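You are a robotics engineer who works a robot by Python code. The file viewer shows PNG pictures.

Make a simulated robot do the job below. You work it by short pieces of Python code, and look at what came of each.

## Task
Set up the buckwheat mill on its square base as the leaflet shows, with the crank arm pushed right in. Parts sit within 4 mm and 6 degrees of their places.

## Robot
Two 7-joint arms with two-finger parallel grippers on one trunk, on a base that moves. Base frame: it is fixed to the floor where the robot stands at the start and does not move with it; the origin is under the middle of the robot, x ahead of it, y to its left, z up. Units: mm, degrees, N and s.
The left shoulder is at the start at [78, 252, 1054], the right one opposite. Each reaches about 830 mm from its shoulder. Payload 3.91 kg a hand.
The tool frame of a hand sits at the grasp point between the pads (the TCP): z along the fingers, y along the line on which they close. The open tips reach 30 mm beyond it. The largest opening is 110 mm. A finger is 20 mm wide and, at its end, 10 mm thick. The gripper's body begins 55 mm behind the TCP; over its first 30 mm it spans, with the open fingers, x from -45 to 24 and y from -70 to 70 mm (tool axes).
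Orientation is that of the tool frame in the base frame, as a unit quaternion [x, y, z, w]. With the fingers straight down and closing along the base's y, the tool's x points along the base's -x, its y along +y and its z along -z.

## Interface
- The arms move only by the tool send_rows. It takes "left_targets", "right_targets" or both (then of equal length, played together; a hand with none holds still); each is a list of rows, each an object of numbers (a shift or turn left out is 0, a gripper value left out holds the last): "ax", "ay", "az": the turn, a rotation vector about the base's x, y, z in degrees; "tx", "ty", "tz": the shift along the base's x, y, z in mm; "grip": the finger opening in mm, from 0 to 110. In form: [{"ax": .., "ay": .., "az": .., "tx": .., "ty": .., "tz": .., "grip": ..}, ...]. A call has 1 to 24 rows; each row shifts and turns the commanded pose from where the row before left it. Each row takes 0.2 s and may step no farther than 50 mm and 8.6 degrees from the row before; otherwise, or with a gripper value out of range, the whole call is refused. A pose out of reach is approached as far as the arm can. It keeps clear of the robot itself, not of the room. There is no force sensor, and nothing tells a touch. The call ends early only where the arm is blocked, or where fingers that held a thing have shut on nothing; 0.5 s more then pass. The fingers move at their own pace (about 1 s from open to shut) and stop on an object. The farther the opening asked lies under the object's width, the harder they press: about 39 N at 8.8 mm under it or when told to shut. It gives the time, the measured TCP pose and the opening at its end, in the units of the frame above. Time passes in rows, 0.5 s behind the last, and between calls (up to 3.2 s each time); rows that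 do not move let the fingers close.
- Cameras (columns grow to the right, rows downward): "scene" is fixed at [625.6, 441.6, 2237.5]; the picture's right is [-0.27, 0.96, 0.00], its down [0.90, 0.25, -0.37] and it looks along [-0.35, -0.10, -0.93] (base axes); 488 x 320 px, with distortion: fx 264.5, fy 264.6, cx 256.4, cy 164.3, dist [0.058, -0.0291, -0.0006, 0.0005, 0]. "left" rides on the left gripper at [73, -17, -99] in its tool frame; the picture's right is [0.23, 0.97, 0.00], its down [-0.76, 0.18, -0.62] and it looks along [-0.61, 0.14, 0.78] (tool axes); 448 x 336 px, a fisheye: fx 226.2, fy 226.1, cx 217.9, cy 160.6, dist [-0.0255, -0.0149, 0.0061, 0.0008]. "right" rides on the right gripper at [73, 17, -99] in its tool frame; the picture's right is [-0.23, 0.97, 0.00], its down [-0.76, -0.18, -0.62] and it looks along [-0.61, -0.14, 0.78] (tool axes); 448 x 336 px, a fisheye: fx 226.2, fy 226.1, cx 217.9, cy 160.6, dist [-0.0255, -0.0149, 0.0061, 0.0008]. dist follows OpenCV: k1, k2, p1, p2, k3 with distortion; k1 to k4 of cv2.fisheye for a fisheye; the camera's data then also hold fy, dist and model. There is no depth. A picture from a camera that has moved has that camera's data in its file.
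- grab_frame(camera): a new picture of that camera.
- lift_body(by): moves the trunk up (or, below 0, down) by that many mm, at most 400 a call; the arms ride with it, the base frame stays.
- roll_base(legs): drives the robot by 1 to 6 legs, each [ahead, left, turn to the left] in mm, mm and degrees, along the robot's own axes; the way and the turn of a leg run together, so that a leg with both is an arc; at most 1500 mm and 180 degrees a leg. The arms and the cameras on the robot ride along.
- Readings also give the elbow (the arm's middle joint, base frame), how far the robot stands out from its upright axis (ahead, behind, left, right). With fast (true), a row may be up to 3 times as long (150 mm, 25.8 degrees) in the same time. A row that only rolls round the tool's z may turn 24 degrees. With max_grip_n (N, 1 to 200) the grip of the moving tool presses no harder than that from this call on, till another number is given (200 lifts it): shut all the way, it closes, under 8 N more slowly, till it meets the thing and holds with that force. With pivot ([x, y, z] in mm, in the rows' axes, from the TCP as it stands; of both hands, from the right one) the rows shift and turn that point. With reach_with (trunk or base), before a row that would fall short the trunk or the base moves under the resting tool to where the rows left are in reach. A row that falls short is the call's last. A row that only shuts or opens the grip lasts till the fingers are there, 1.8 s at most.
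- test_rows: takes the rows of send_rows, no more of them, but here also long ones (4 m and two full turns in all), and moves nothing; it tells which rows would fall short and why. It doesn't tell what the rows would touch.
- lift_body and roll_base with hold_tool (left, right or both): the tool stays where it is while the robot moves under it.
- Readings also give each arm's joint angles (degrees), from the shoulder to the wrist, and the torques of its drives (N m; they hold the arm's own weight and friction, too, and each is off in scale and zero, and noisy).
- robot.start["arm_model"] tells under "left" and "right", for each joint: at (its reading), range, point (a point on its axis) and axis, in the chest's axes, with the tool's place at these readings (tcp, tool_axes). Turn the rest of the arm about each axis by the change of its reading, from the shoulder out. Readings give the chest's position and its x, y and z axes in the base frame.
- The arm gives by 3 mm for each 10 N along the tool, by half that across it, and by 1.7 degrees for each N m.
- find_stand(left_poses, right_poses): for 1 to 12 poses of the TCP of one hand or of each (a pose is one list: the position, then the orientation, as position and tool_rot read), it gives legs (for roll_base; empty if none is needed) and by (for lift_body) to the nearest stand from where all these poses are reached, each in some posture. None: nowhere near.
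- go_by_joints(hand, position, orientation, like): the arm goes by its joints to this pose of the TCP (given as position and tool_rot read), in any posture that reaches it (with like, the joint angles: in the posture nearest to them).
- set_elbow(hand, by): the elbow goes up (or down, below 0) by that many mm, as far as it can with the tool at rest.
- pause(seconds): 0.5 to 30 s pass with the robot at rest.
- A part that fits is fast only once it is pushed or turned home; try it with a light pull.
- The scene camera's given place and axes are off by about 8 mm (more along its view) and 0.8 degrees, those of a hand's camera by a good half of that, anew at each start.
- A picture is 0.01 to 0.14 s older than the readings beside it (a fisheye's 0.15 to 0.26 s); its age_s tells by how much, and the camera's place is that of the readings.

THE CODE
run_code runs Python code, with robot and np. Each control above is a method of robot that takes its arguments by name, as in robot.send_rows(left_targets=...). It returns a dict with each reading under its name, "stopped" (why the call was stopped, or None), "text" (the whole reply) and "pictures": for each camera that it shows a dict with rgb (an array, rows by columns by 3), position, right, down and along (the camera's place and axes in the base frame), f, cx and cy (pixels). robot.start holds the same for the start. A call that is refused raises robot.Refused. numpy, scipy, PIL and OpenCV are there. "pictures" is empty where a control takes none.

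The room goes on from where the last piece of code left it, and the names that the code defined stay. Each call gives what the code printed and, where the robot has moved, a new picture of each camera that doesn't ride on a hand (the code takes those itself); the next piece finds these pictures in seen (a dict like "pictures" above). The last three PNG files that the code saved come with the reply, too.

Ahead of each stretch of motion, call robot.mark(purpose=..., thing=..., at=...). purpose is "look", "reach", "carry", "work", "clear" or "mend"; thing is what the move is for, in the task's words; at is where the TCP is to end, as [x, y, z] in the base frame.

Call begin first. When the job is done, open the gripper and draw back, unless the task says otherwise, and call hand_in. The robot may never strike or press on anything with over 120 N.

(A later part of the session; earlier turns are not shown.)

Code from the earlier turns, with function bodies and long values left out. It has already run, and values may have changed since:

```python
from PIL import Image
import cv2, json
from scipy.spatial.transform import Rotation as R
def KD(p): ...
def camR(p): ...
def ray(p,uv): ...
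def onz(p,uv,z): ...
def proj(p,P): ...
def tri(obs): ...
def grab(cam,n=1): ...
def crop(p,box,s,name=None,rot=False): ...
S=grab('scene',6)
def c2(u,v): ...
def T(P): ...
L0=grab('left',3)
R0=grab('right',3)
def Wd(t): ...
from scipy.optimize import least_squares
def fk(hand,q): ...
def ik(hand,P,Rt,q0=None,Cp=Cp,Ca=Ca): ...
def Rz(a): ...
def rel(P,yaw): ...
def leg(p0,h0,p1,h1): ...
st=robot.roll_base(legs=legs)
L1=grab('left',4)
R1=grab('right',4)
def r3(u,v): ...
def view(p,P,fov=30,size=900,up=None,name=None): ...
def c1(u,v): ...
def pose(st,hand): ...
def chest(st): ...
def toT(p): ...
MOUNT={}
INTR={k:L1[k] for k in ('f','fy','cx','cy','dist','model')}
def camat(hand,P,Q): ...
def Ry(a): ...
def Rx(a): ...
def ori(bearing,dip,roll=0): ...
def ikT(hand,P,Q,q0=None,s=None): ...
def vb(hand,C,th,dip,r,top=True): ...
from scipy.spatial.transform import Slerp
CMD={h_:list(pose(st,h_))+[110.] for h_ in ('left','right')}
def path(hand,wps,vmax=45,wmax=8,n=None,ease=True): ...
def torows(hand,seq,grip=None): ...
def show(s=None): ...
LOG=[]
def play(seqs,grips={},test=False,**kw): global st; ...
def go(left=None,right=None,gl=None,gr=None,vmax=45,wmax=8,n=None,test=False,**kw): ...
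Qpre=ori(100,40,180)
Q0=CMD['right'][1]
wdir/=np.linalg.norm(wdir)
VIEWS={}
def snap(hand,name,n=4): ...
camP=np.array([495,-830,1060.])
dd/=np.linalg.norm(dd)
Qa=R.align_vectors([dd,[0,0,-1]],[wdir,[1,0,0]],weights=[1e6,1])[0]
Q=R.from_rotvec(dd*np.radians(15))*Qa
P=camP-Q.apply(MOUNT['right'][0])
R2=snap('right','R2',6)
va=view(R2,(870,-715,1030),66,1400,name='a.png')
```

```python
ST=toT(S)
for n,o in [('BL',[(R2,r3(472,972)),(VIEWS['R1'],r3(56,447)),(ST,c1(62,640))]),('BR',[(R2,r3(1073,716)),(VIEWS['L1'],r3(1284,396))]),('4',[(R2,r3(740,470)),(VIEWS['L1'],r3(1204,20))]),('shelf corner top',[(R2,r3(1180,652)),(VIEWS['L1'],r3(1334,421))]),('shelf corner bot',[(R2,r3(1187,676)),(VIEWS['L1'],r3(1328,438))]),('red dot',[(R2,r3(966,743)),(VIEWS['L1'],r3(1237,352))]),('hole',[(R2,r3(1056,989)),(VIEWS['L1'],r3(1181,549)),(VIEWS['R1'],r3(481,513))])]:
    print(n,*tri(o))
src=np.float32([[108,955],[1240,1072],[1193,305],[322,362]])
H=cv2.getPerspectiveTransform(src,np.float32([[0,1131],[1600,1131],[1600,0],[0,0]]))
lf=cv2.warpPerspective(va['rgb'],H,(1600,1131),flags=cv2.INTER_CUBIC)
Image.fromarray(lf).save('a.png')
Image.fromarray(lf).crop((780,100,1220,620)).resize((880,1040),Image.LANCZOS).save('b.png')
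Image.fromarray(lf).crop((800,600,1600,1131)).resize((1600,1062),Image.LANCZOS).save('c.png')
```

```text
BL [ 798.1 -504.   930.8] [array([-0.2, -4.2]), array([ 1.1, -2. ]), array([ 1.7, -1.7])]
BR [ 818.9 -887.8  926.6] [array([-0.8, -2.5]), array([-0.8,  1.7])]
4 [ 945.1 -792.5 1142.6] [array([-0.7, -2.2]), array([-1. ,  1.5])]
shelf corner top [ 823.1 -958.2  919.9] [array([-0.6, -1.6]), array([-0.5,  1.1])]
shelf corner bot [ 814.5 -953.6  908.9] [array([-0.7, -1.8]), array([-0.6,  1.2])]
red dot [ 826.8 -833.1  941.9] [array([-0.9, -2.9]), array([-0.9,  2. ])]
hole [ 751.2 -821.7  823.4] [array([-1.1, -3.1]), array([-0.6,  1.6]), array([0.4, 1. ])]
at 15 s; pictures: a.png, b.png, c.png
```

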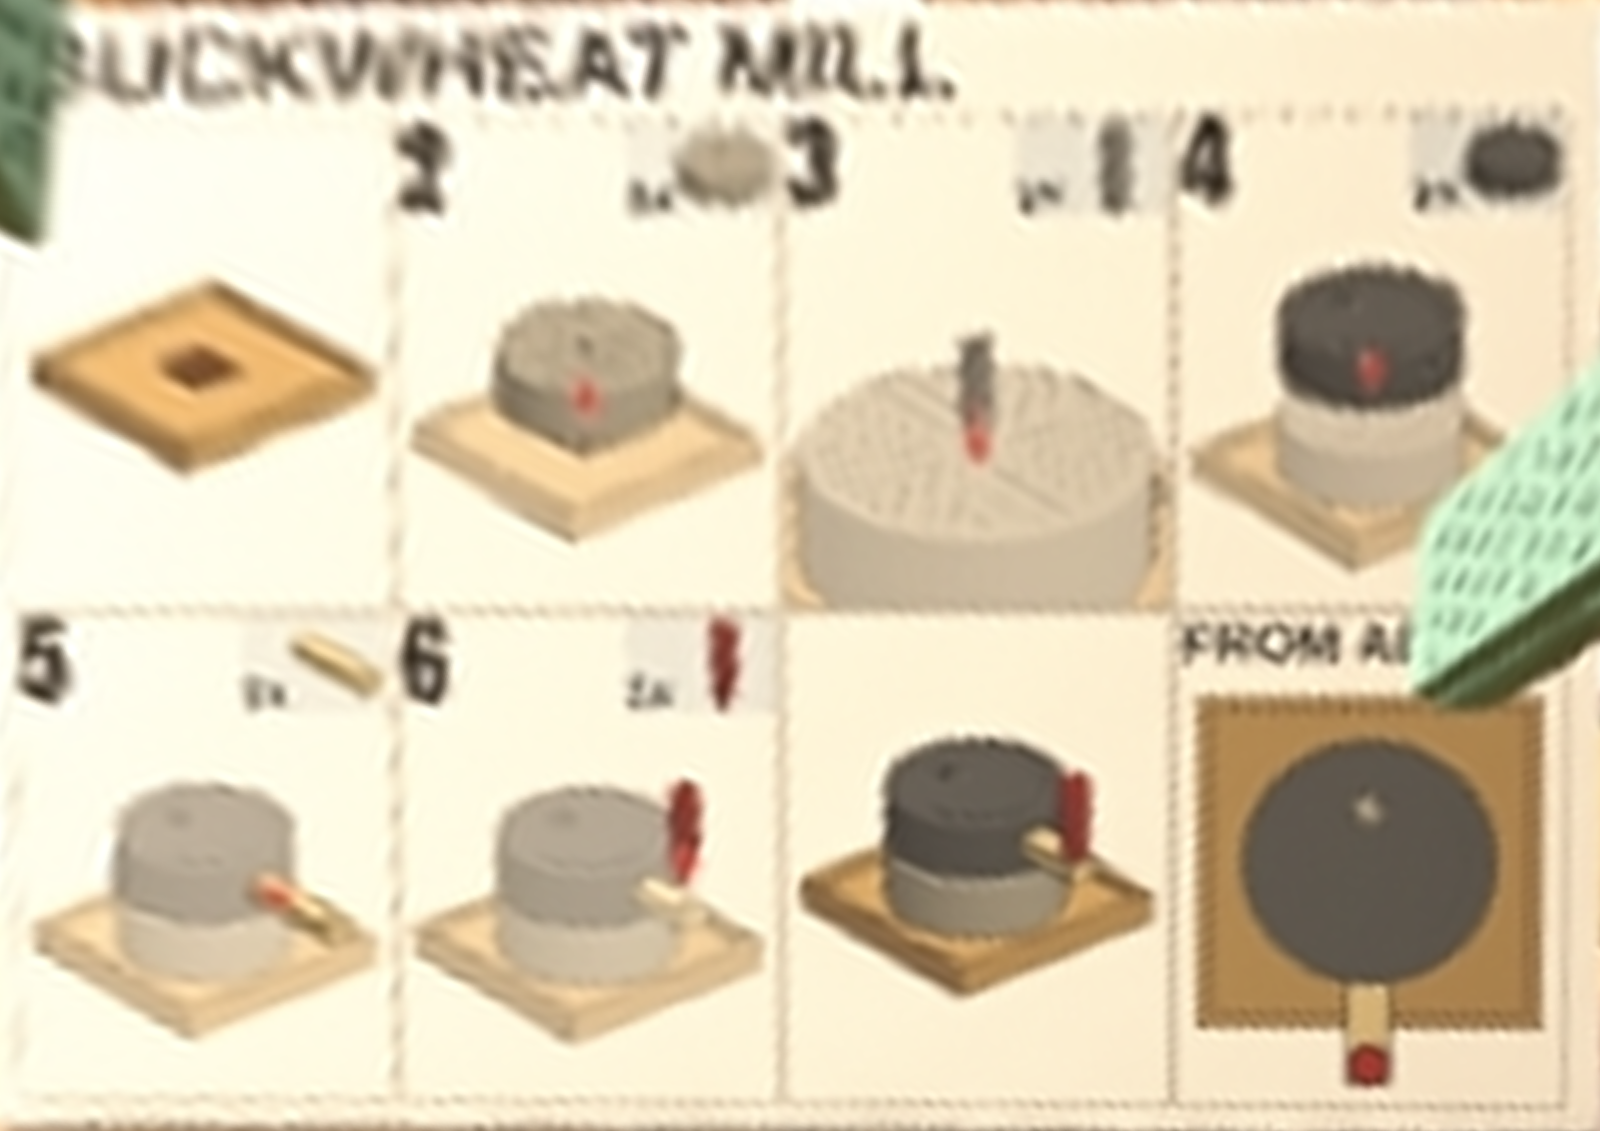

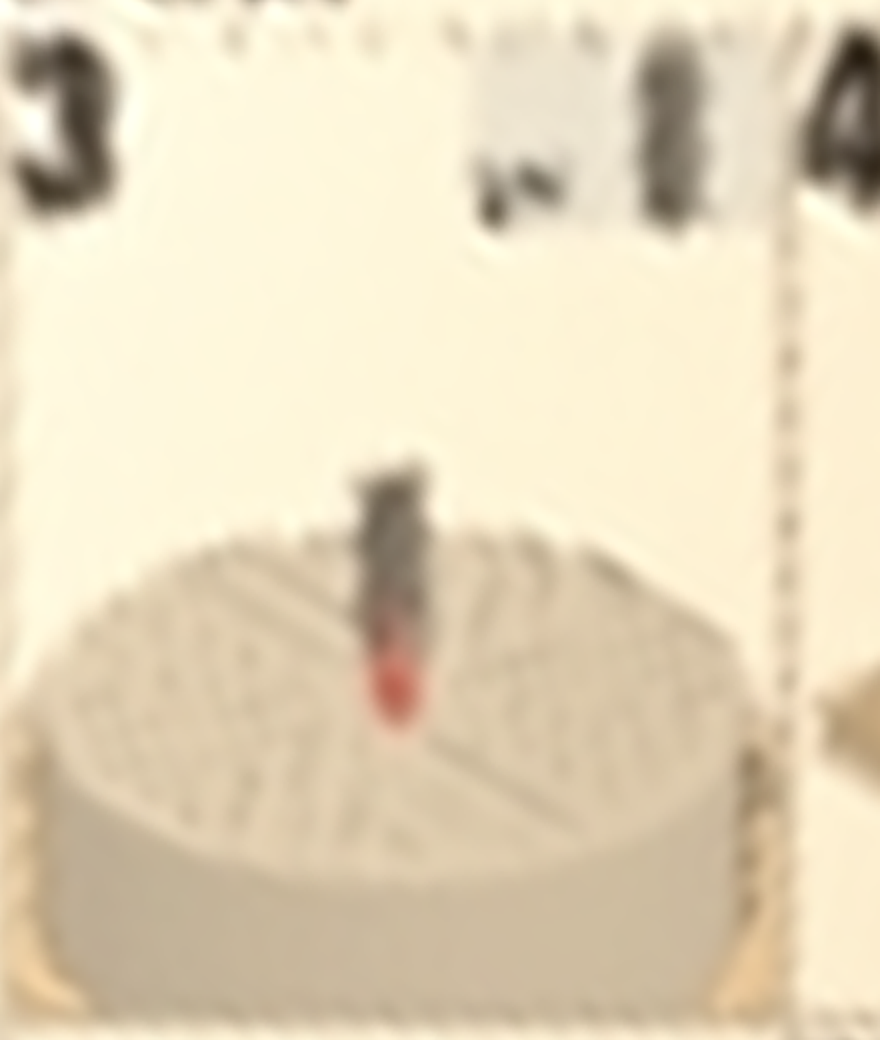

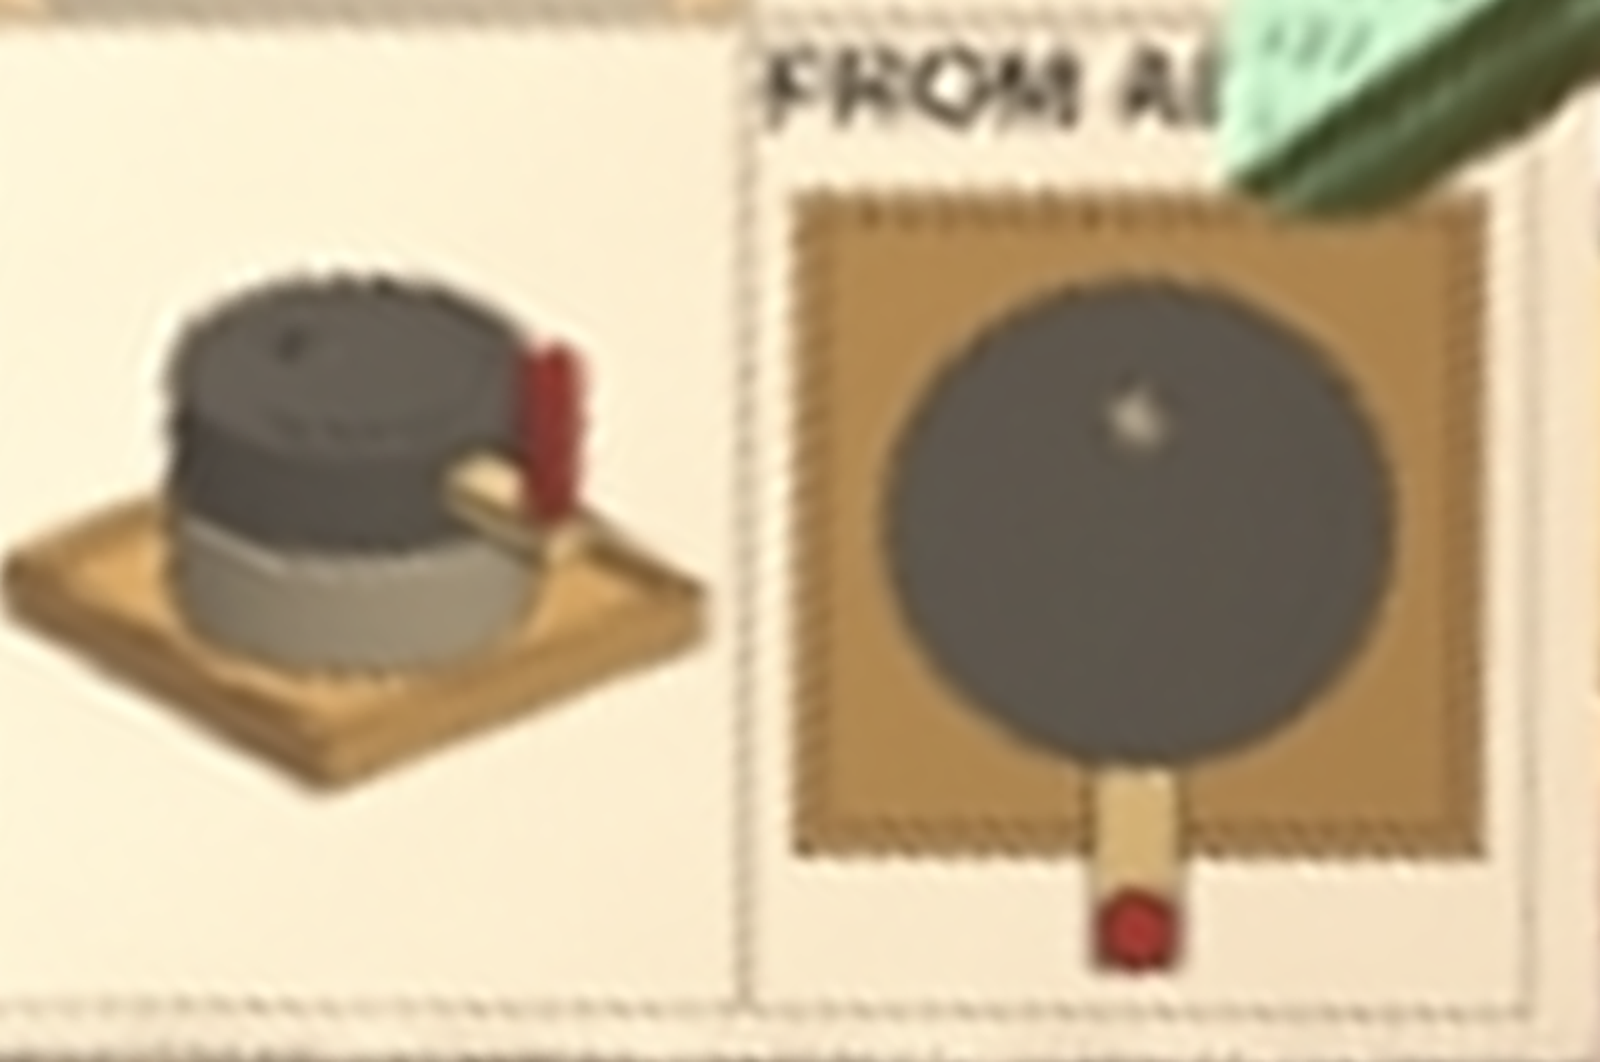

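```python
for hd,p,s in (('left',toT(L0),robot.start),('right',toT(R0),robot.start),('right',R2,st),('left',snap('left','L2',8),st)):
    P_,Q_=pose(s,hd);print(hd,Q_.inv().apply(p['position']-P_),(Q_.inv()*R.from_matrix(camR(p))).as_matrix().T.round(4).tolist())
MOUNT['left']=(np.array([73.,-17,-99]),MOUNT['left'][1]);MOUNT['right']=(np.array([73.,17,-99]),MOUNT['right'][1])
from PIL import ImageDraw
def tiles(items,half=14,s=14,cols=4,name='a.png'):
    """items: (pic, centre uv, marks) unrotated; tile origin is printed"""
    W=2*half*s;rows=(len(items)+cols-1)//cols
    out=Image.new('RGB',(W*cols,W*rows));org=[]
    for i,(p,c,marks) in enumerate(items):
        x0,y0=int(round(c[0]))-half,int(round(c[1]))-half
        im=Image.fromarray(p['rgb']).crop((x0,y0,x0+2*half,y0+2*half)).resize((W,W),Image.BICUBIC)
        d=ImageDraw.Draw(im)
        for m in marks:
            x,y=(m[0]-x0+.5)*s,(m[1]-y0+.5)*s;d.line([x-5,y,x+5,y],fill=(255,0,255));d.line([x,y-5,x,y+5],fill=(255,0,255))
        d.rectangle([0,0,W-1,W-1],outline=(0,0,255))
        out.paste(im,(W*(i%cols),W*(i//cols)));org.append((x0,y0))
    out.save(name)
    def back(x,y):
        i=int(y//W)*cols+int(x//W);return np.array([org[i][0]+(x%W)/s-.5,org[i][1]+(y%W)/s-.5])
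    return back
it=[]
for hd,p in (('left',VIEWS['L2']),('right',VIEWS['R1'])):
    c=camat(hd,np.zeros(3),R.identity())
    for sy in (-1,1):
        m=proj(c,[[10,55*sy,30],[-10,55*sy,30],[10,65*sy,30]]);it.append((p,m[:2].mean(0)+[0,4],m))
bk=tiles(it,half=25,s=12,cols=2)
```

```text
left [ 70.4 -16.4 -98.2] [[0.2267, 0.974, 0.0007], [-0.7627, 0.178, -0.6218], [-0.6057, 0.1404, 0.7832]]
right [ 72.2  18.5 -98.4] [[-0.2278, 0.9737, 0.0004], [-0.761, -0.1778, -0.6239], [-0.6074, -0.1424, 0.7815]]
right [ 74.1  16.9 -99. ] [[-0.2277, 0.9737, -0.0005], [-0.7608, -0.1783, -0.624], [-0.6077, -0.1417, 0.7814]]
left [ 73.5 -18.8 -99.1] [[0.2288, 0.9735, -0.0014], [-0.7608, 0.1779, -0.6241], [-0.6073, 0.1439, 0.7813]]
at 15 s; pictures: a.png
```

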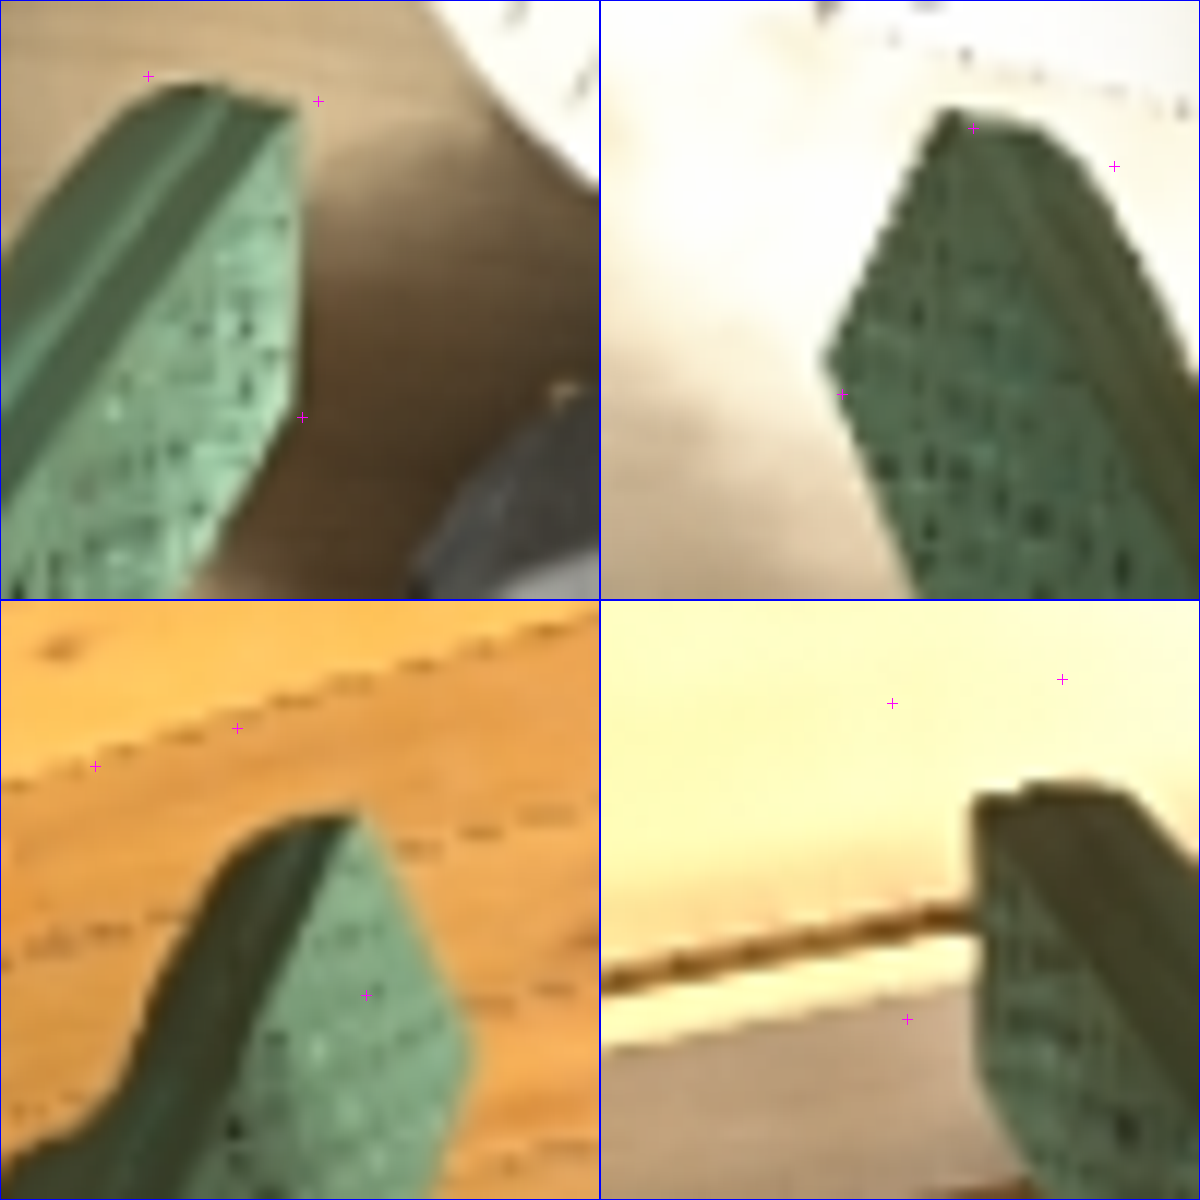

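```python
FING={'left':[((1,-1),bk(299,107)),((-1,-1),bk(294,404)),((1,1),bk(944,104)),((-1,1),bk(822,360))],
      'right':[((1,-1),bk(360,808)),((-1,-1),bk(478,1050)),((1,1),bk(974,795)),((-1,1),bk(977,1078))]}
it=[(VIEWS['L2'],r3(*a),[]) for a in [(1100,427),(904,384),(418,327),(288,323)]]+[(VIEWS['R2'],r3(*a),[]) for a in [(1044,287),(910,290),(447,351),(264,395)]]
it+=[(L0,r3(*a),[]) for a in [(1100,427),(904,384),(418,327),(288,323)]]+[(R0,r3(*a),[]) for a in [(1044,287),(910,290),(447,351),(264,395)]]
it=[(dict(rgb=np.clip(p['rgb']*2.2,0,255).astype(np.uint8)),c,[c]) for p,c,m in it]
bk=tiles(it,half=12,s=12,cols=4)
```

```text
at 15 s; pictures: a.png
```

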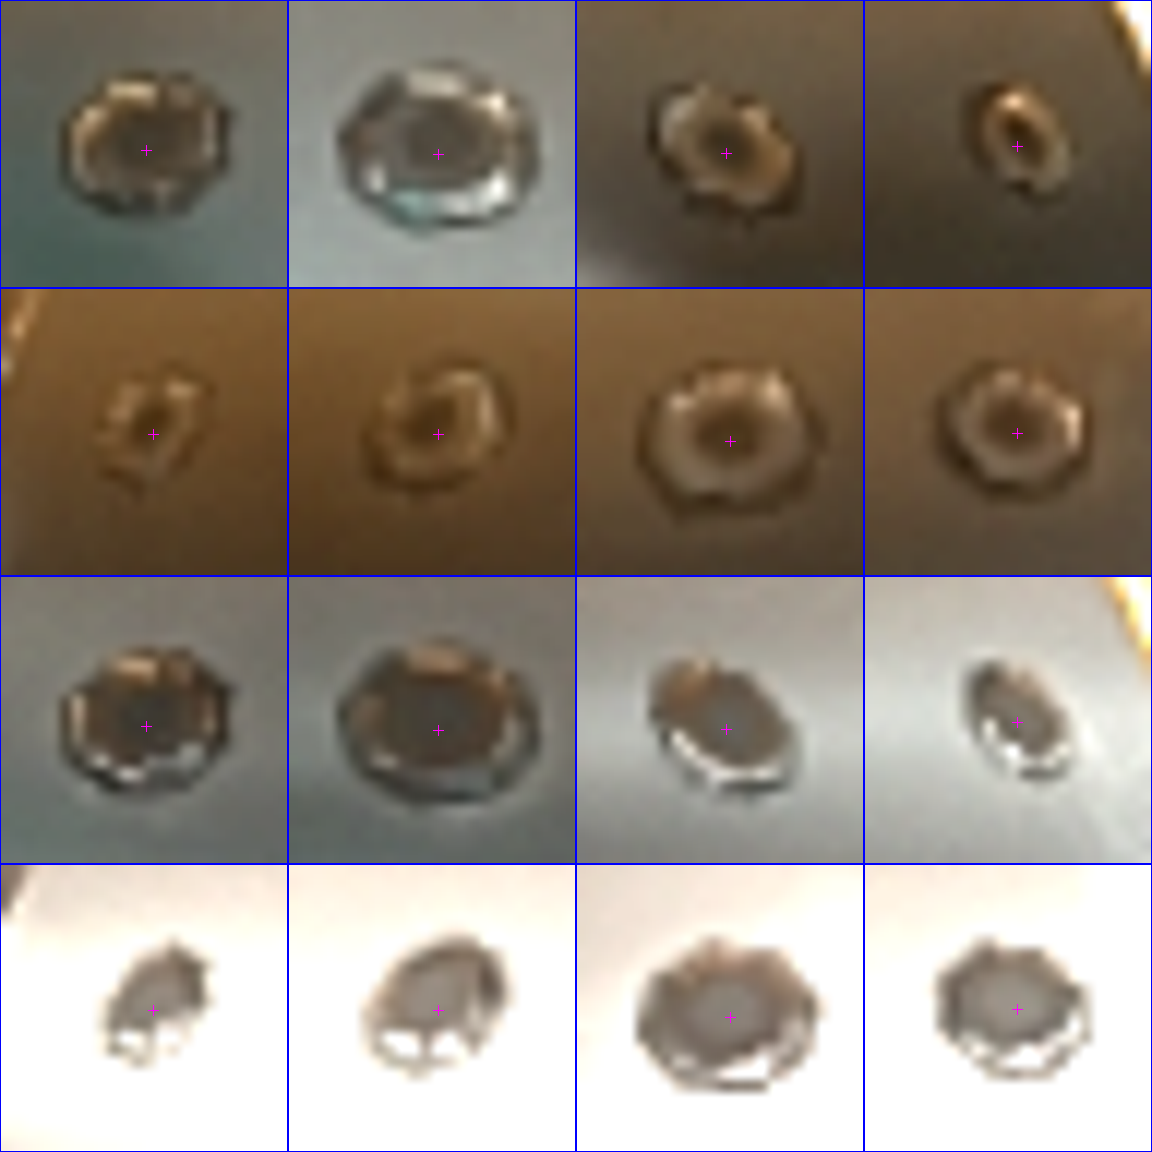

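```python
SCREW={'left':[bk(144,141),bk(438,144),bk(726,145),bk(1017,139)],'right':[bk(153,424),bk(437,425),bk(729,430),bk(1015,424)]}
Lv,Rv=VIEWS['L1'],VIEWS['R1']
F=[('white hole',(765,801),(92,836)),('feed',(769,468),(107,588)),('crank hole',(1181,549),(481,513)),('tray FL',(1019,977),(313,971)),('tray BR',(1257,668),(586,611)),('tray BL',(1033,655),(296,666)),('tray FR',(1279,945),(665,932)),('handle top',(1259,512),(529,437))]
it=[]
for n,a,b in F: it+=[(Lv,r3(*a),[r3(*a)]),(Rv,r3(*b),[r3(*b)])]
bk=tiles(it,half=12,s=12,cols=4)
bk2=tiles([(Lv,r3(1168,807),[]),(Rv,r3(451,793),[])],half=20,s=16,cols=2,name='b.png')
```

```text
at 15 s; pictures: a.png, b.png
```

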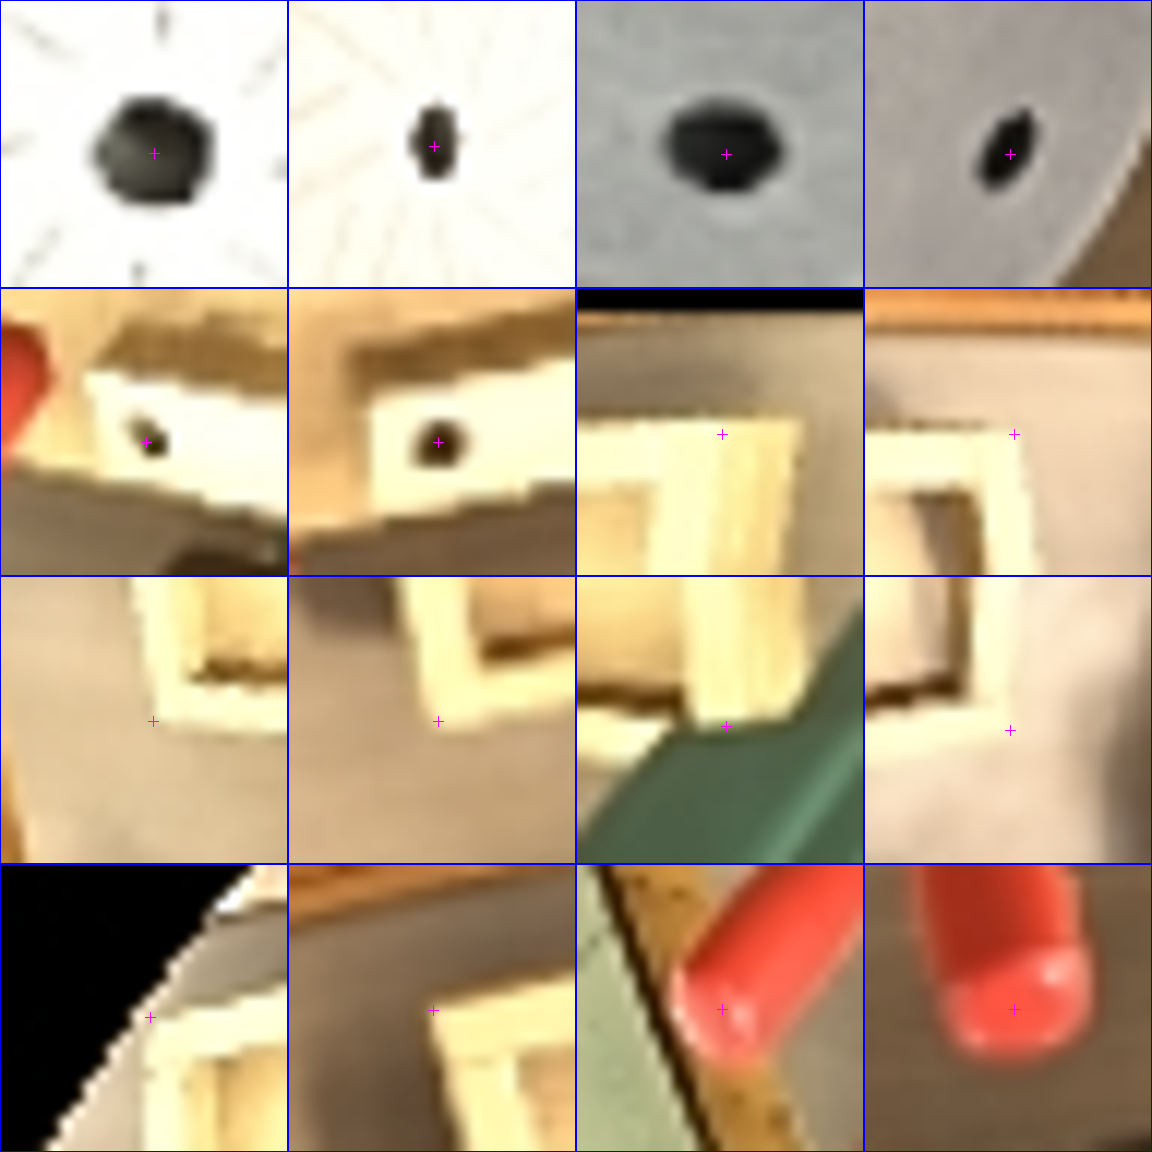

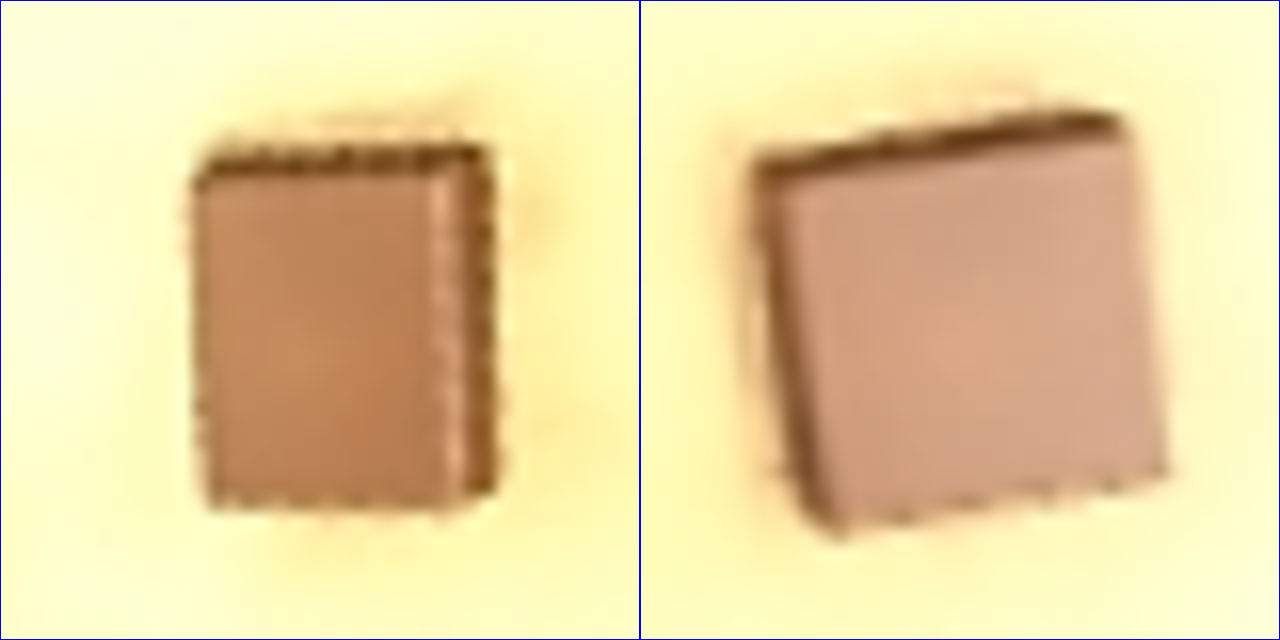

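```python
def orth(M):
    u,_,v=np.linalg.svd(np.array(M,float));return u@v
for hd,sg in (('left',1),('right',-1)):
    MOUNT[hd]=(np.array([73.,-17*sg,-99]),R.from_matrix(orth(np.array([[.2277*sg,.9737,0],[-.7612,.178*sg,-.6236],[-.6072,.142*sg,.7817]]).T)))
PAR={};PRI={}
def par(n,v,sig=None):
    PAR[n]=np.atleast_1d(np.array(v,float))
    if sig is not None: PRI[n]=(PAR[n].copy(),np.broadcast_to(np.array(sig,float),PAR[n].shape))
def regview(n):
    p=VIEWS[n];hd=p['hand']
    Qc=R.from_matrix(orth(camR(p)))*MOUNT[hd][1].inv();Qm=R.concatenate([Qc,p['tcp'][1]]).mean()
    p['mean']=((p['position']-Qm.apply(MOUNT[hd][0])+p['tcp'][0])/2,Qm)
    par('v_'+n,np.zeros(6),[.7]*3+[.08]*3)
def toolpose(n,X=None):
    X=X or PAR;p=VIEWS[n];v=X['v_'+n]
    return p['mean'][0]+v[:3],R.from_rotvec(v[3:],degrees=True)*p['mean'][1]
def calcam(hd,P,Q,X=None):
    X=X or PAR;m=X['m_'+hd]
    M=(Q*R.from_rotvec(m[3:],degrees=True)*MOUNT[hd][1]).as_matrix()
    return dict(INTR,position=np.array(P)+Q.apply(MOUNT[hd][0]+m[:3]),right=M[:,0],down=M[:,1],along=M[:,2])
def cam(n,X=None):
    c=calcam(VIEWS[n]['hand'],*toolpose(n,X),X);c['rgb']=VIEWS[n]['rgb'];return c
for hd in ('left','right'): par('m_'+hd,np.zeros(6),[3.5]*3+[.4]*3)
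par('fing',[9.7,55,30],[.7,.3,.5]);par('screw',[24,60,32,-67],[2,20,20,20])
for n in ('L1','R1','R2'): regview(n)
OBS={}   # key -> (view, fn(X)->Nx3, uv Nx2, normals or None, sigma)
def pt(name,view,uv,sig=.4,fn=None):
    OBS[(name,view)]=(view,fn or (lambda X,name=name:X[name][None,:3]),np.array(uv,float).reshape(-1,2),None,sig)
def resid(X,detail=False):
    out={}
    for n,(v,s) in PRI.items(): out['prior',n]=(X[n]-v)/s
    f=X['fing'];sc=X['screw']
    for hd in ('left','right'):
        c=calcam(hd,np.zeros(3),R.identity(),X)
        out['fing',hd]=((proj(c,[[a*f[0],b*f[1],f[2]] for (a,b),uv in FING[hd]])-[uv for _,uv in FING[hd]])/.4).ravel()
        out['screw',hd]=((proj(c,[[sc[0],y,sc[3]] for y in (-sc[1],-sc[2],sc[2],sc[1])])-SCREW[hd])/.3).ravel()
    cams={}
    for k,(v,fn,uv,nr,sig) in OBS.items():
        if v not in cams: cams[v]=cam(v,X)
        e=proj(cams[v],fn(X))-uv
        out[k]=(e.ravel() if nr is None else (e*nr).sum(1))/sig
    return out if detail else np.concatenate(list(out.values()))
def solve(free=None,quiet=False,showp=None):
    names=list(free or PAR);sz=np.cumsum([0]+[len(PAR[n]) for n in names])
    def un(x): return dict(PAR,**{n:x[sz[i]:sz[i+1]] for i,n in enumerate(names)})
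    s=least_squares(lambda x:resid(un(x)),np.concatenate([PAR[n] for n in names]),loss='soft_l1',f_scale=1.5,x_scale='jac',max_nfev=25)
    PAR.update(un(s.x));sd=np.sqrt(np.abs(np.diag(np.linalg.pinv(s.jac.T@s.jac))))
    if not quiet:
        for i,n in enumerate(names):
            if showp is None or n in showp: print(n,PAR[n].round(2).tolist(),'+-',sd[sz[i]:sz[i+1]].round(1).tolist())
        print('big:',{k:round(float(np.sqrt(np.mean(v**2))),1) for k,v in resid(PAR,True).items() if np.sqrt(np.mean(v**2))>1.3})
par('ws',[548,-557,846]);par('wdim',[67,50],[10,10]);par('ds',[712,-558,846]);par('ddim',[67,50],[10,10])
par('feed',[730,-531,846]);par('chole',[750,-822,820]);par('htop',[751,-863,872])
par('tray',[575,-787,805,0]);par('tdim',[93,7,20],[10,5,10]);par('boss',[18,-3,7],[5,5,5])
def traypt(X,a,b,dz=0,inner=False):
    t=X['tray'];hw=X['tdim'][0]-(X['tdim'][1] if inner else 0)
    a=np.atleast_1d(a)*1.;b=np.atleast_1d(b)*1.;a,b=np.broadcast_arrays(a,b)
    return t[:3]+Rz(t[3]).apply(np.c_[a*hw,b*hw,a*0+dz])
def bosspt(X,a,b,low=False):
    t=X['tray'];w=X['boss'];a,b=np.broadcast_arrays(np.atleast_1d(a)*1.,np.atleast_1d(b)*1.)
    return t[:3]+Rz(t[3]).apply(np.c_[a*w[0],b*w[0],a*0+w[1]-(w[2] if low else 0)])
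pt('ws','L1',bk(155,153),.25);pt('ws','R1',bk(435,143),.25);pt('feed','L1',bk(724,146),.25);pt('feed','R1',bk(1007,150),.25)
pt('chole','L1',bk(150,438));pt('chole','R1',bk(440,444));pt('chole','R2',r3(1056,989))
pt('htop','L1',bk(716,1020),1);pt('htop','R1',bk(1020,1008),1)
for v,k,ab,xy in (('L1','FL',(-1,1),(716,420)),('R1','FL',(-1,1),(1019,431)),('L1','BR',(1,-1),(156,720)),('R1','BR',(1,-1),(426,735)),('R1','BL',(1,1),(1012,738)),('L1','FR',(-1,-1),(146,1021)),('R1','FR',(-1,-1),(428,1006))):
    pt('t'+k,v,bk(*xy),.6,lambda X,ab=ab:traypt(X,*ab))
pt('tFLlow','L1',bk(804,422),.6,lambda X:traypt(X,-1,1,-X['tdim'][2]))
pt('bosstop','L1',[bk2(195,180),bk2(462,172),bk2(460,512),bk2(205,503)],.5,lambda X:bosspt(X,[-1,-1,1,1],[-1,1,1,-1]))
pt('bosstop','R1',[bk2(780,185),bk2(1135,133),bk2(1170,475),bk2(838,538)],.5,lambda X:bosspt(X,[-1,-1,1,1],[-1,1,1,-1]))
pt('bosslow','L1',[bk2(493,143),bk2(500,492)],.5,lambda X:bosspt(X,[-1,1],[1,1],True))
pt('bosslow','R1',[bk2(750,156),bk2(1120,108)],.6,lambda X:bosspt(X,[-1,-1],[-1,1],True))
for n,o in [('lBL',[('R2',r3(472,972)),('R1',r3(56,445))]),('lBR',[('R2',r3(1073,716)),('L1',r3(1284,396))]),('l4',[('R2',r3(740,470)),('L1',r3(1204,20))]),('l5',[('R2',r3(449,811)),('R1',r3(34,285))]),('shelfT',[('R2',r3(1180,652)),('L1',r3(1334,421))]),('shelfB',[('R2',r3(1187,676)),('L1',r3(1328,438))]),('ldot',[('R2',r3(966,743)),('L1',r3(1237,352))])]:
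    par(n,tri([(VIEWS[v],uv) for v,uv in o])[0])
    for v,uv in o: pt(n,v,uv,.8)
solve()
from scipy.ndimage import map_coordinates,gaussian_filter1d
def circ(n,dim,low=False):
    def f(X,t):
        c=X[n];r,hh=X[dim][:2];t=np.radians(t)
        o=np.c_[r*np.cos(t),r*np.sin(t),0*t-(hh if low else 0)]
        if len(c)>3: o=R.from_rotvec([c[3],c[4],0],degrees=True).apply(o)
        return c[:3]+o
    return f
def edge(key,v,curve,ts,win=3,sig=.7,thr=6):
    ts=np.array(ts,float);c=cam(v);uv=proj(c,curve(PAR,ts));tg=proj(c,curve(PAR,ts+1e-3))-uv
    tg/=np.linalg.norm(tg,axis=1)[:,None];nr=np.c_[-tg[:,1],tg[:,0]]
    s=np.arange(-win-1,win+1.01,.125);im=c['rgb'].astype(float);prof=0
    for o in (-1,0,1):
        q=uv[:,None]+s[None,:,None]*nr[:,None]+o*tg[:,None]
        prof=prof+np.stack([map_coordinates(im[...,k],[q[...,1],q[...,0]],order=3,mode='nearest') for k in range(3)],-1)/3
    g=np.linalg.norm(gaussian_filter1d(prof,3,axis=1,order=1),axis=2)*8
    g[:,np.abs(s)>win]=0;i=g.argmax(1);ok=(g.max(1)>thr)&(np.abs(s[i])<win-.1)&(uv[:,0]>2)&(uv[:,0]<445)&(uv[:,1]>2)&(uv[:,1]<333)
    if ok.sum()==0: OBS.pop((key,v),None);return
    OBS[(key,v)]=(v,lambda X,t=ts[ok]:curve(X,t),(uv+s[i][:,None]*nr)[ok],nr[ok],sig)
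def over(v,curves=(),box=(0,0,448,230),s=3,name='a.png',c=None,obs=True):
    c=c or cam(v);im=crop(c,box,s);d=ImageDraw.Draw(im)
    for P_ in curves:
        for x,y in (proj(c,np.atleast_2d(P_))-box[:2]+.5)*s: d.ellipse([x-1,y-1,x+1,y+1],fill=(255,0,255))
    if obs:
      for k,o in OBS.items():
        if o[0]==v:
            for x,y in (o[2]-box[:2]+.5)*s: d.ellipse([x-1.5,y-1.5,x+1.5,y+1.5],fill=(0,80,255))
    im.save(name)
A=np.arange(0,360,5.)
def stones(): return [circ(n,dm,lo)(PAR,A) for n,dm in (('ws','wdim'),('ds','ddim')) for lo in (False,True)]
for it_ in range(2):
    w=4 if it_==0 else 2
    edge('wtop','L1',circ('ws','wdim'),np.arange(0,360,12),w)
    edge('wtop','R1',circ('ws','wdim'),np.arange(-190,80,12),w)
    edge('wlow','R1',circ('ws','wdim',True),np.arange(-160,-30,10),w)
    edge('dtop','L1',circ('ds','ddim'),np.arange(40,310,12),w)
    edge('dtop','R1',circ('ds','ddim'),np.arange(0,360,12),w)
    edge('dlow','R1',circ('ds','ddim',True),np.arange(-200,-60,10),w)
    edge('dlow','L1',circ('ds','ddim',True),np.arange(110,240,10),w)
    solve(quiet=it_==0)
over('L1',stones(),name='a.png');over('R1',stones(),name='b.png')
```

```text
m_left [-0.88, 1.84, -2.43, -0.33, 0.1, 0.56] +- [0.8, 0.4, 1.2, 0.1, 0.2, 0.1]
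m_right [4.55, -3.64, -2.47, 0.15, 0.48, 0.39] +- [0.8, 0.4, 1.2, 0.1, 0.3, 0.1]
fing [9.33, 54.48, 28.04] +- [0.1, 0.5, 1.5]
screw [24.87, 43.14, 23.62, -64.98] +- [0.8, 0.8, 0.4, 1.3]
v_L1 [0.32, -0.38, 0.54, -0.03, -0.03, 0.03] +- [0.6, 0.8, 0.7, 0.1, 0.1, 0.1]
v_R1 [-0.0, 0.42, 0.01, -0.01, -0.01, 0.01] +- [0.6, 0.7, 0.6, 0.1, 0.1, 0.1]
v_R2 [-0.36, -0.11, -0.27, 0.02, 0.04, -0.02] +- [0.7, 0.6, 0.7, 0.1, 0.1, 0.1]
ws [548.54, -554.67, 844.84] +- [1.3, 0.9, 1.8]
wdim [67.0, 50.0] +- [10.0, 10.0]
ds [712.0, -558.0, 846.0] +- [0.0, 0.0, 0.0]
ddim [67.0, 50.0] +- [10.0, 10.0]
feed [733.1, -530.87, 843.06] +- [2.1, 1.1, 2.1]
chole [753.28, -826.19, 814.73] +- [2.4, 0.9, 2.2]
htop [752.48, -867.85, 869.93] +- [3.6, 1.9, 3.3]
tray [574.23, -788.67, 807.03, -0.05] +- [1.5, 0.7, 1.8, 0.2]
tdim [94.71, 7.0, 25.4] +- [0.5, 5.0, 2.7]
boss [19.03, -2.79, 7.8] +- [0.2, 1.0, 1.2]
lBL [786.07, -526.84, 938.58] +- [17.2, 18.8, 8.9]
lBR [822.3, -894.58, 919.84] +- [4.4, 2.1, 2.5]
l4 [952.67, -798.19, 1139.76] +- [4.9, 1.9, 2.4]
l5 [868.19, -513.97, 1030.48] +- [16.1, 14.7, 3.5]
shelfT [825.88, -966.13, 912.41] +- [5.6, 3.5, 3.1]
shelfB [816.96, -961.25, 901.6] +- [5.3, 3.4, 3.2]
ldot [830.99, -838.85, 935.72] +- [4.0, 1.6, 2.2]
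big: {('prior', 'fing'): 2.5, ('chole', 'R1'): 1.4, ('chole', 'R2'): 1.6}
m_left [0.34, 0.7, -2.64, -0.55, 0.06, 0.38] +- [0.6, 0.4, 0.9, 0.1, 0.2, 0.1]
m_right [6.1, -2.71, -2.64, 0.32, 0.38, 0.49] +- [0.6, 0.3, 0.9, 0.1, 0.2, 0.1]
fing [9.49, 55.29, 29.75] +- [0.1, 0.3, 0.5]
screw [23.71, 45.36, 24.86, -63.42] +- [0.7, 0.7, 0.4, 0.8]
v_L1 [0.37, -0.06, 0.54, -0.0, -0.02, 0.01] +- [0.6, 0.7, 0.7, 0.1, 0.1, 0.1]
v_R1 [0.04, 0.19, -0.0, -0.01, 0.0, 0.03] +- [0.6, 0.7, 0.6, 0.1, 0.1, 0.1]
v_R2 [-0.41, -0.13, -0.54, -0.01, 0.04, -0.01] +- [0.7, 0.6, 0.8, 0.1, 0.1, 0.1]
ws [548.24, -553.77, 843.19] +- [1.1, 0.8, 1.4]
wdim [69.42, 50.67] +- [0.3, 0.9]
ds [717.22, -553.78, 844.49] +- [1.6, 0.9, 1.6]
ddim [69.03, 50.47] +- [0.4, 0.8]
feed [734.21, -529.68, 841.14] +- [1.8, 1.1, 1.8]
chole [754.52, -826.38, 812.17] +- [2.1, 0.8, 2.1]
htop [753.81, -868.28, 868.01] +- [3.5, 1.9, 3.3]
tray [574.14, -788.65, 805.31, -0.04] +- [1.3, 0.7, 1.7, 0.2]
tdim [95.08, 7.0, 24.83] +- [0.5, 5.0, 2.7]
boss [19.12, -2.82, 7.8] +- [0.2, 1.0, 1.2]
lBL [807.93, -503.19, 926.69] +- [14.7, 16.3, 7.7]
lBR [824.35, -895.63, 917.35] +- [4.3, 2.0, 2.5]
l4 [954.11, -798.83, 1139.23] +- [4.8, 1.8, 2.1]
l5 [884.9, -499.13, 1026.93] +- [14.8, 13.4, 3.2]
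shelfT [829.14, -968.57, 909.14] +- [5.5, 3.4, 3.1]
shelfB [820.07, -963.57, 898.22] +- [5.2, 3.2, 3.2]
ldot [832.53, -839.33, 933.74] +- [3.8, 1.5, 2.1]
big: {}
at 15 s; pictures: a.png, b.png
```

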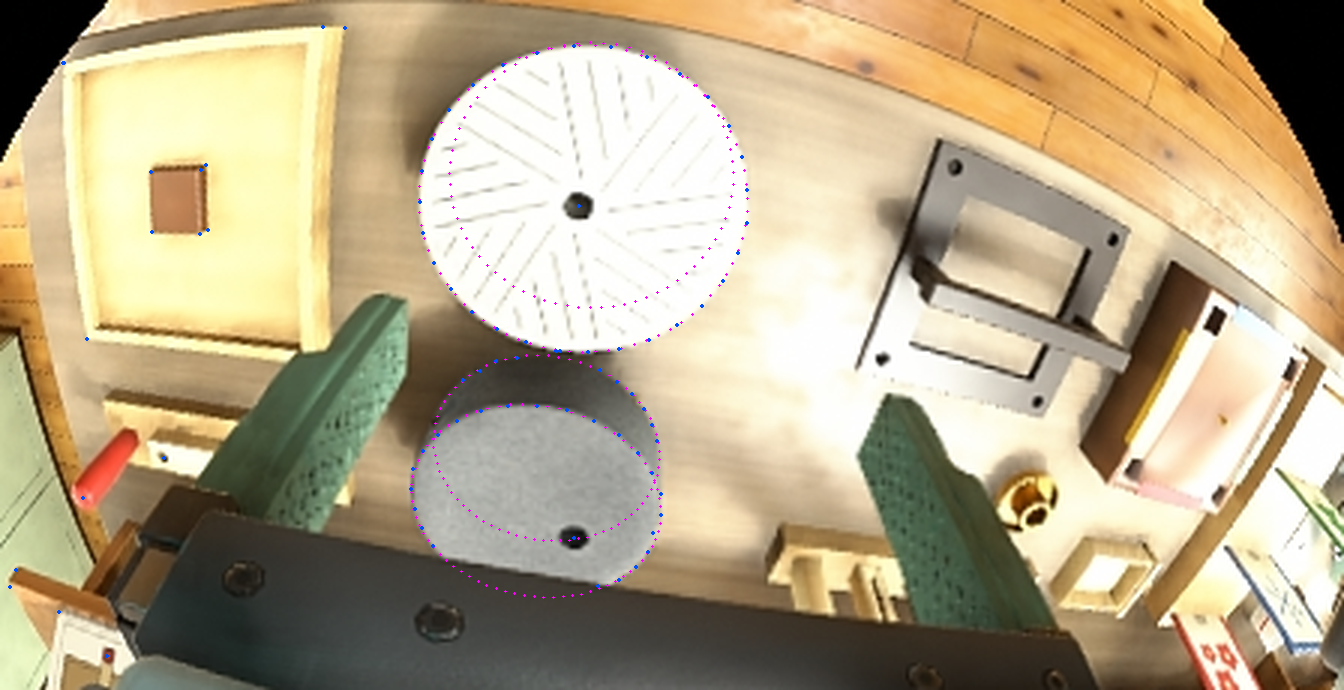

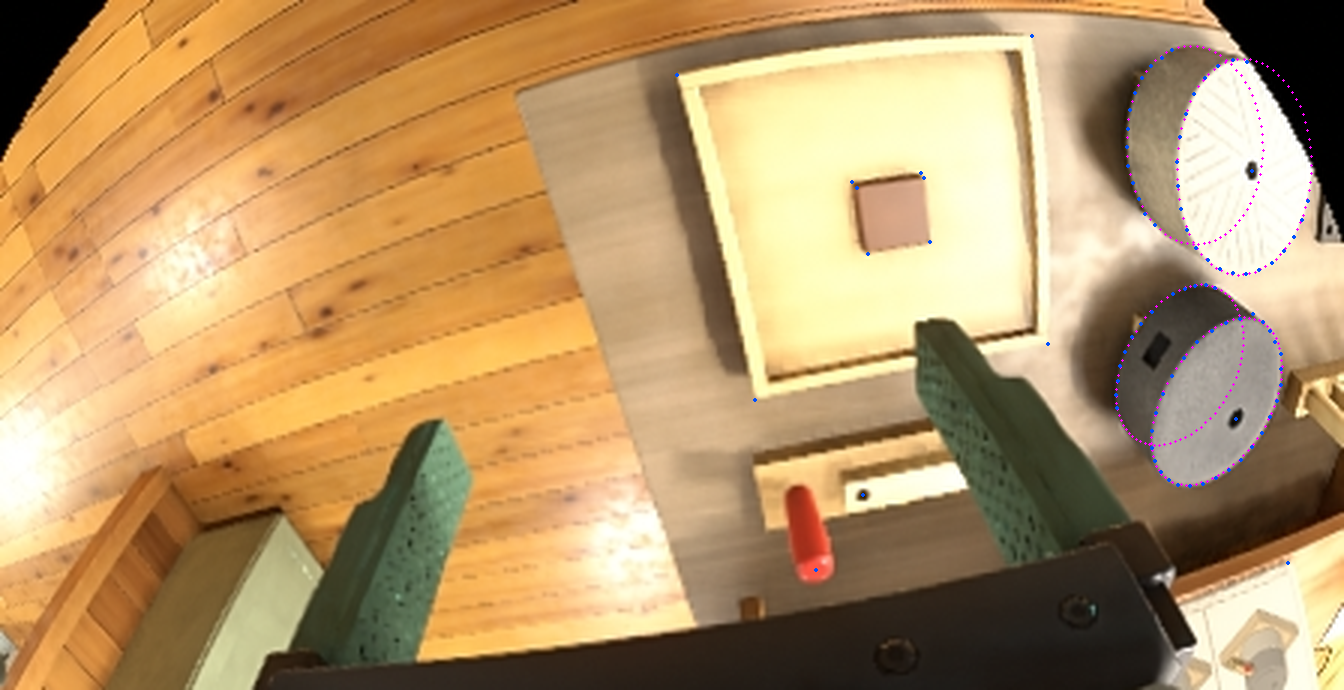

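```python
def topview(c,C,z,half=100,s=5,name=None):
    n=int(2*half*s);g=np.mgrid[0:n,0:n]
    P_=np.stack([C[0]+half-(g[0]+.5)/s,C[1]+half-(g[1]+.5)/s,np.full((n,n),z)],-1)
    uv=proj(c,P_.reshape(-1,3)).reshape(n,n,2).astype(np.float32)
    im=cv2.remap(c['rgb'],uv[...,0],uv[...,1],cv2.INTER_CUBIC)
    if name: Image.fromarray(im).save(name)
    return im
cR=cam('R1');cL=cam('L1')
for uv,n in (((1134,73),'ws'),((1139,207),'ws'),((1133,315),'ds')):
    d=onz(cR,np.array(uv)/3-.5,780)-PAR[n];print(d,np.hypot(*d[:2]),np.degrees(np.arctan2(d[1],d[0])))
def groove(c,C,rr=(14,62),angs=np.arange(0,180,.5)):
    im=topview(c,C,C[2],70,4).astype(np.float32).mean(2);im=cv2.GaussianBlur(im,(0,0),1.5)
    gx=cv2.Scharr(im,cv2.CV_32F,1,0);gy=cv2.Scharr(im,cv2.CV_32F,0,1)
    g=np.mgrid[0:560,0:560];r=np.hypot(g[0]-279.5,g[1]-279.5)/4;m=(r>rr[0])&(r<rr[1])
    z=(gx+1j*gy)[m];s=np.sum(np.abs(z)**2*np.exp(8j*np.angle(z)))
    return (-np.degrees(np.angle(s))/8)%45
print('groove',groove(cL,PAR['ws']))
topview(cL,PAR['ws'],PAR['ws'][2],80,6,'a.png')
topview(cL,(650,-400),780,260,2.2,'b.png')
topview(cR,(630,-580),780,170,3,'c.png')
for n,a,b in (('roof handle',r3(418,712),np.array([938,285])/3),('roof handle2',r3(219,643),np.array([886,263])/3),('box',r3(236,520),np.array([866,237])/3),('posts base',r3(560,462),np.array([968,235])/3)):
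    print(n,tri([(cL,a),(ST,b)]))
for px in ((982,170),(955,163),(915,150)):
    d=ray(ST,np.array(px)/3);t=(785-ST['position'][0])/d[0];print('post top',ST['position']+t*d)
```

```text
[-46.2 -50.  -63.2] 68.10128290241192 -132.75117134440714
[ 44.7 -50.  -63.2] 67.09509536554143 -48.24084026413582
[-44.2 -50.4 -64.5] 67.00808775526104 -131.24552720981572
groove 12.276688
roof handle (array([ 548.3, -398.7,  844. ]), [array([-1.8, -3. ]), array([-0.2, -0.8])])
roof handle2 (array([ 538.5, -282.5,  862.7]), [array([-1.2, -4.8]), array([ 0. , -1.2])])
box (array([ 621.5, -206.3,  826.5]), [array([-0.2, -9.1]), array([ 0.7, -2.8])])
posts base (array([ 719.1, -405.5,  824.8]), [array([ 1. , -5.2]), array([ 0.7, -1.4])])
post top [ 785.  -378.2  925.2]
post top [ 785.  -319.5  916.7]
post top [ 785.  -228.7  910.2]
at 15 s; pictures: a.png, b.png, c.png
```

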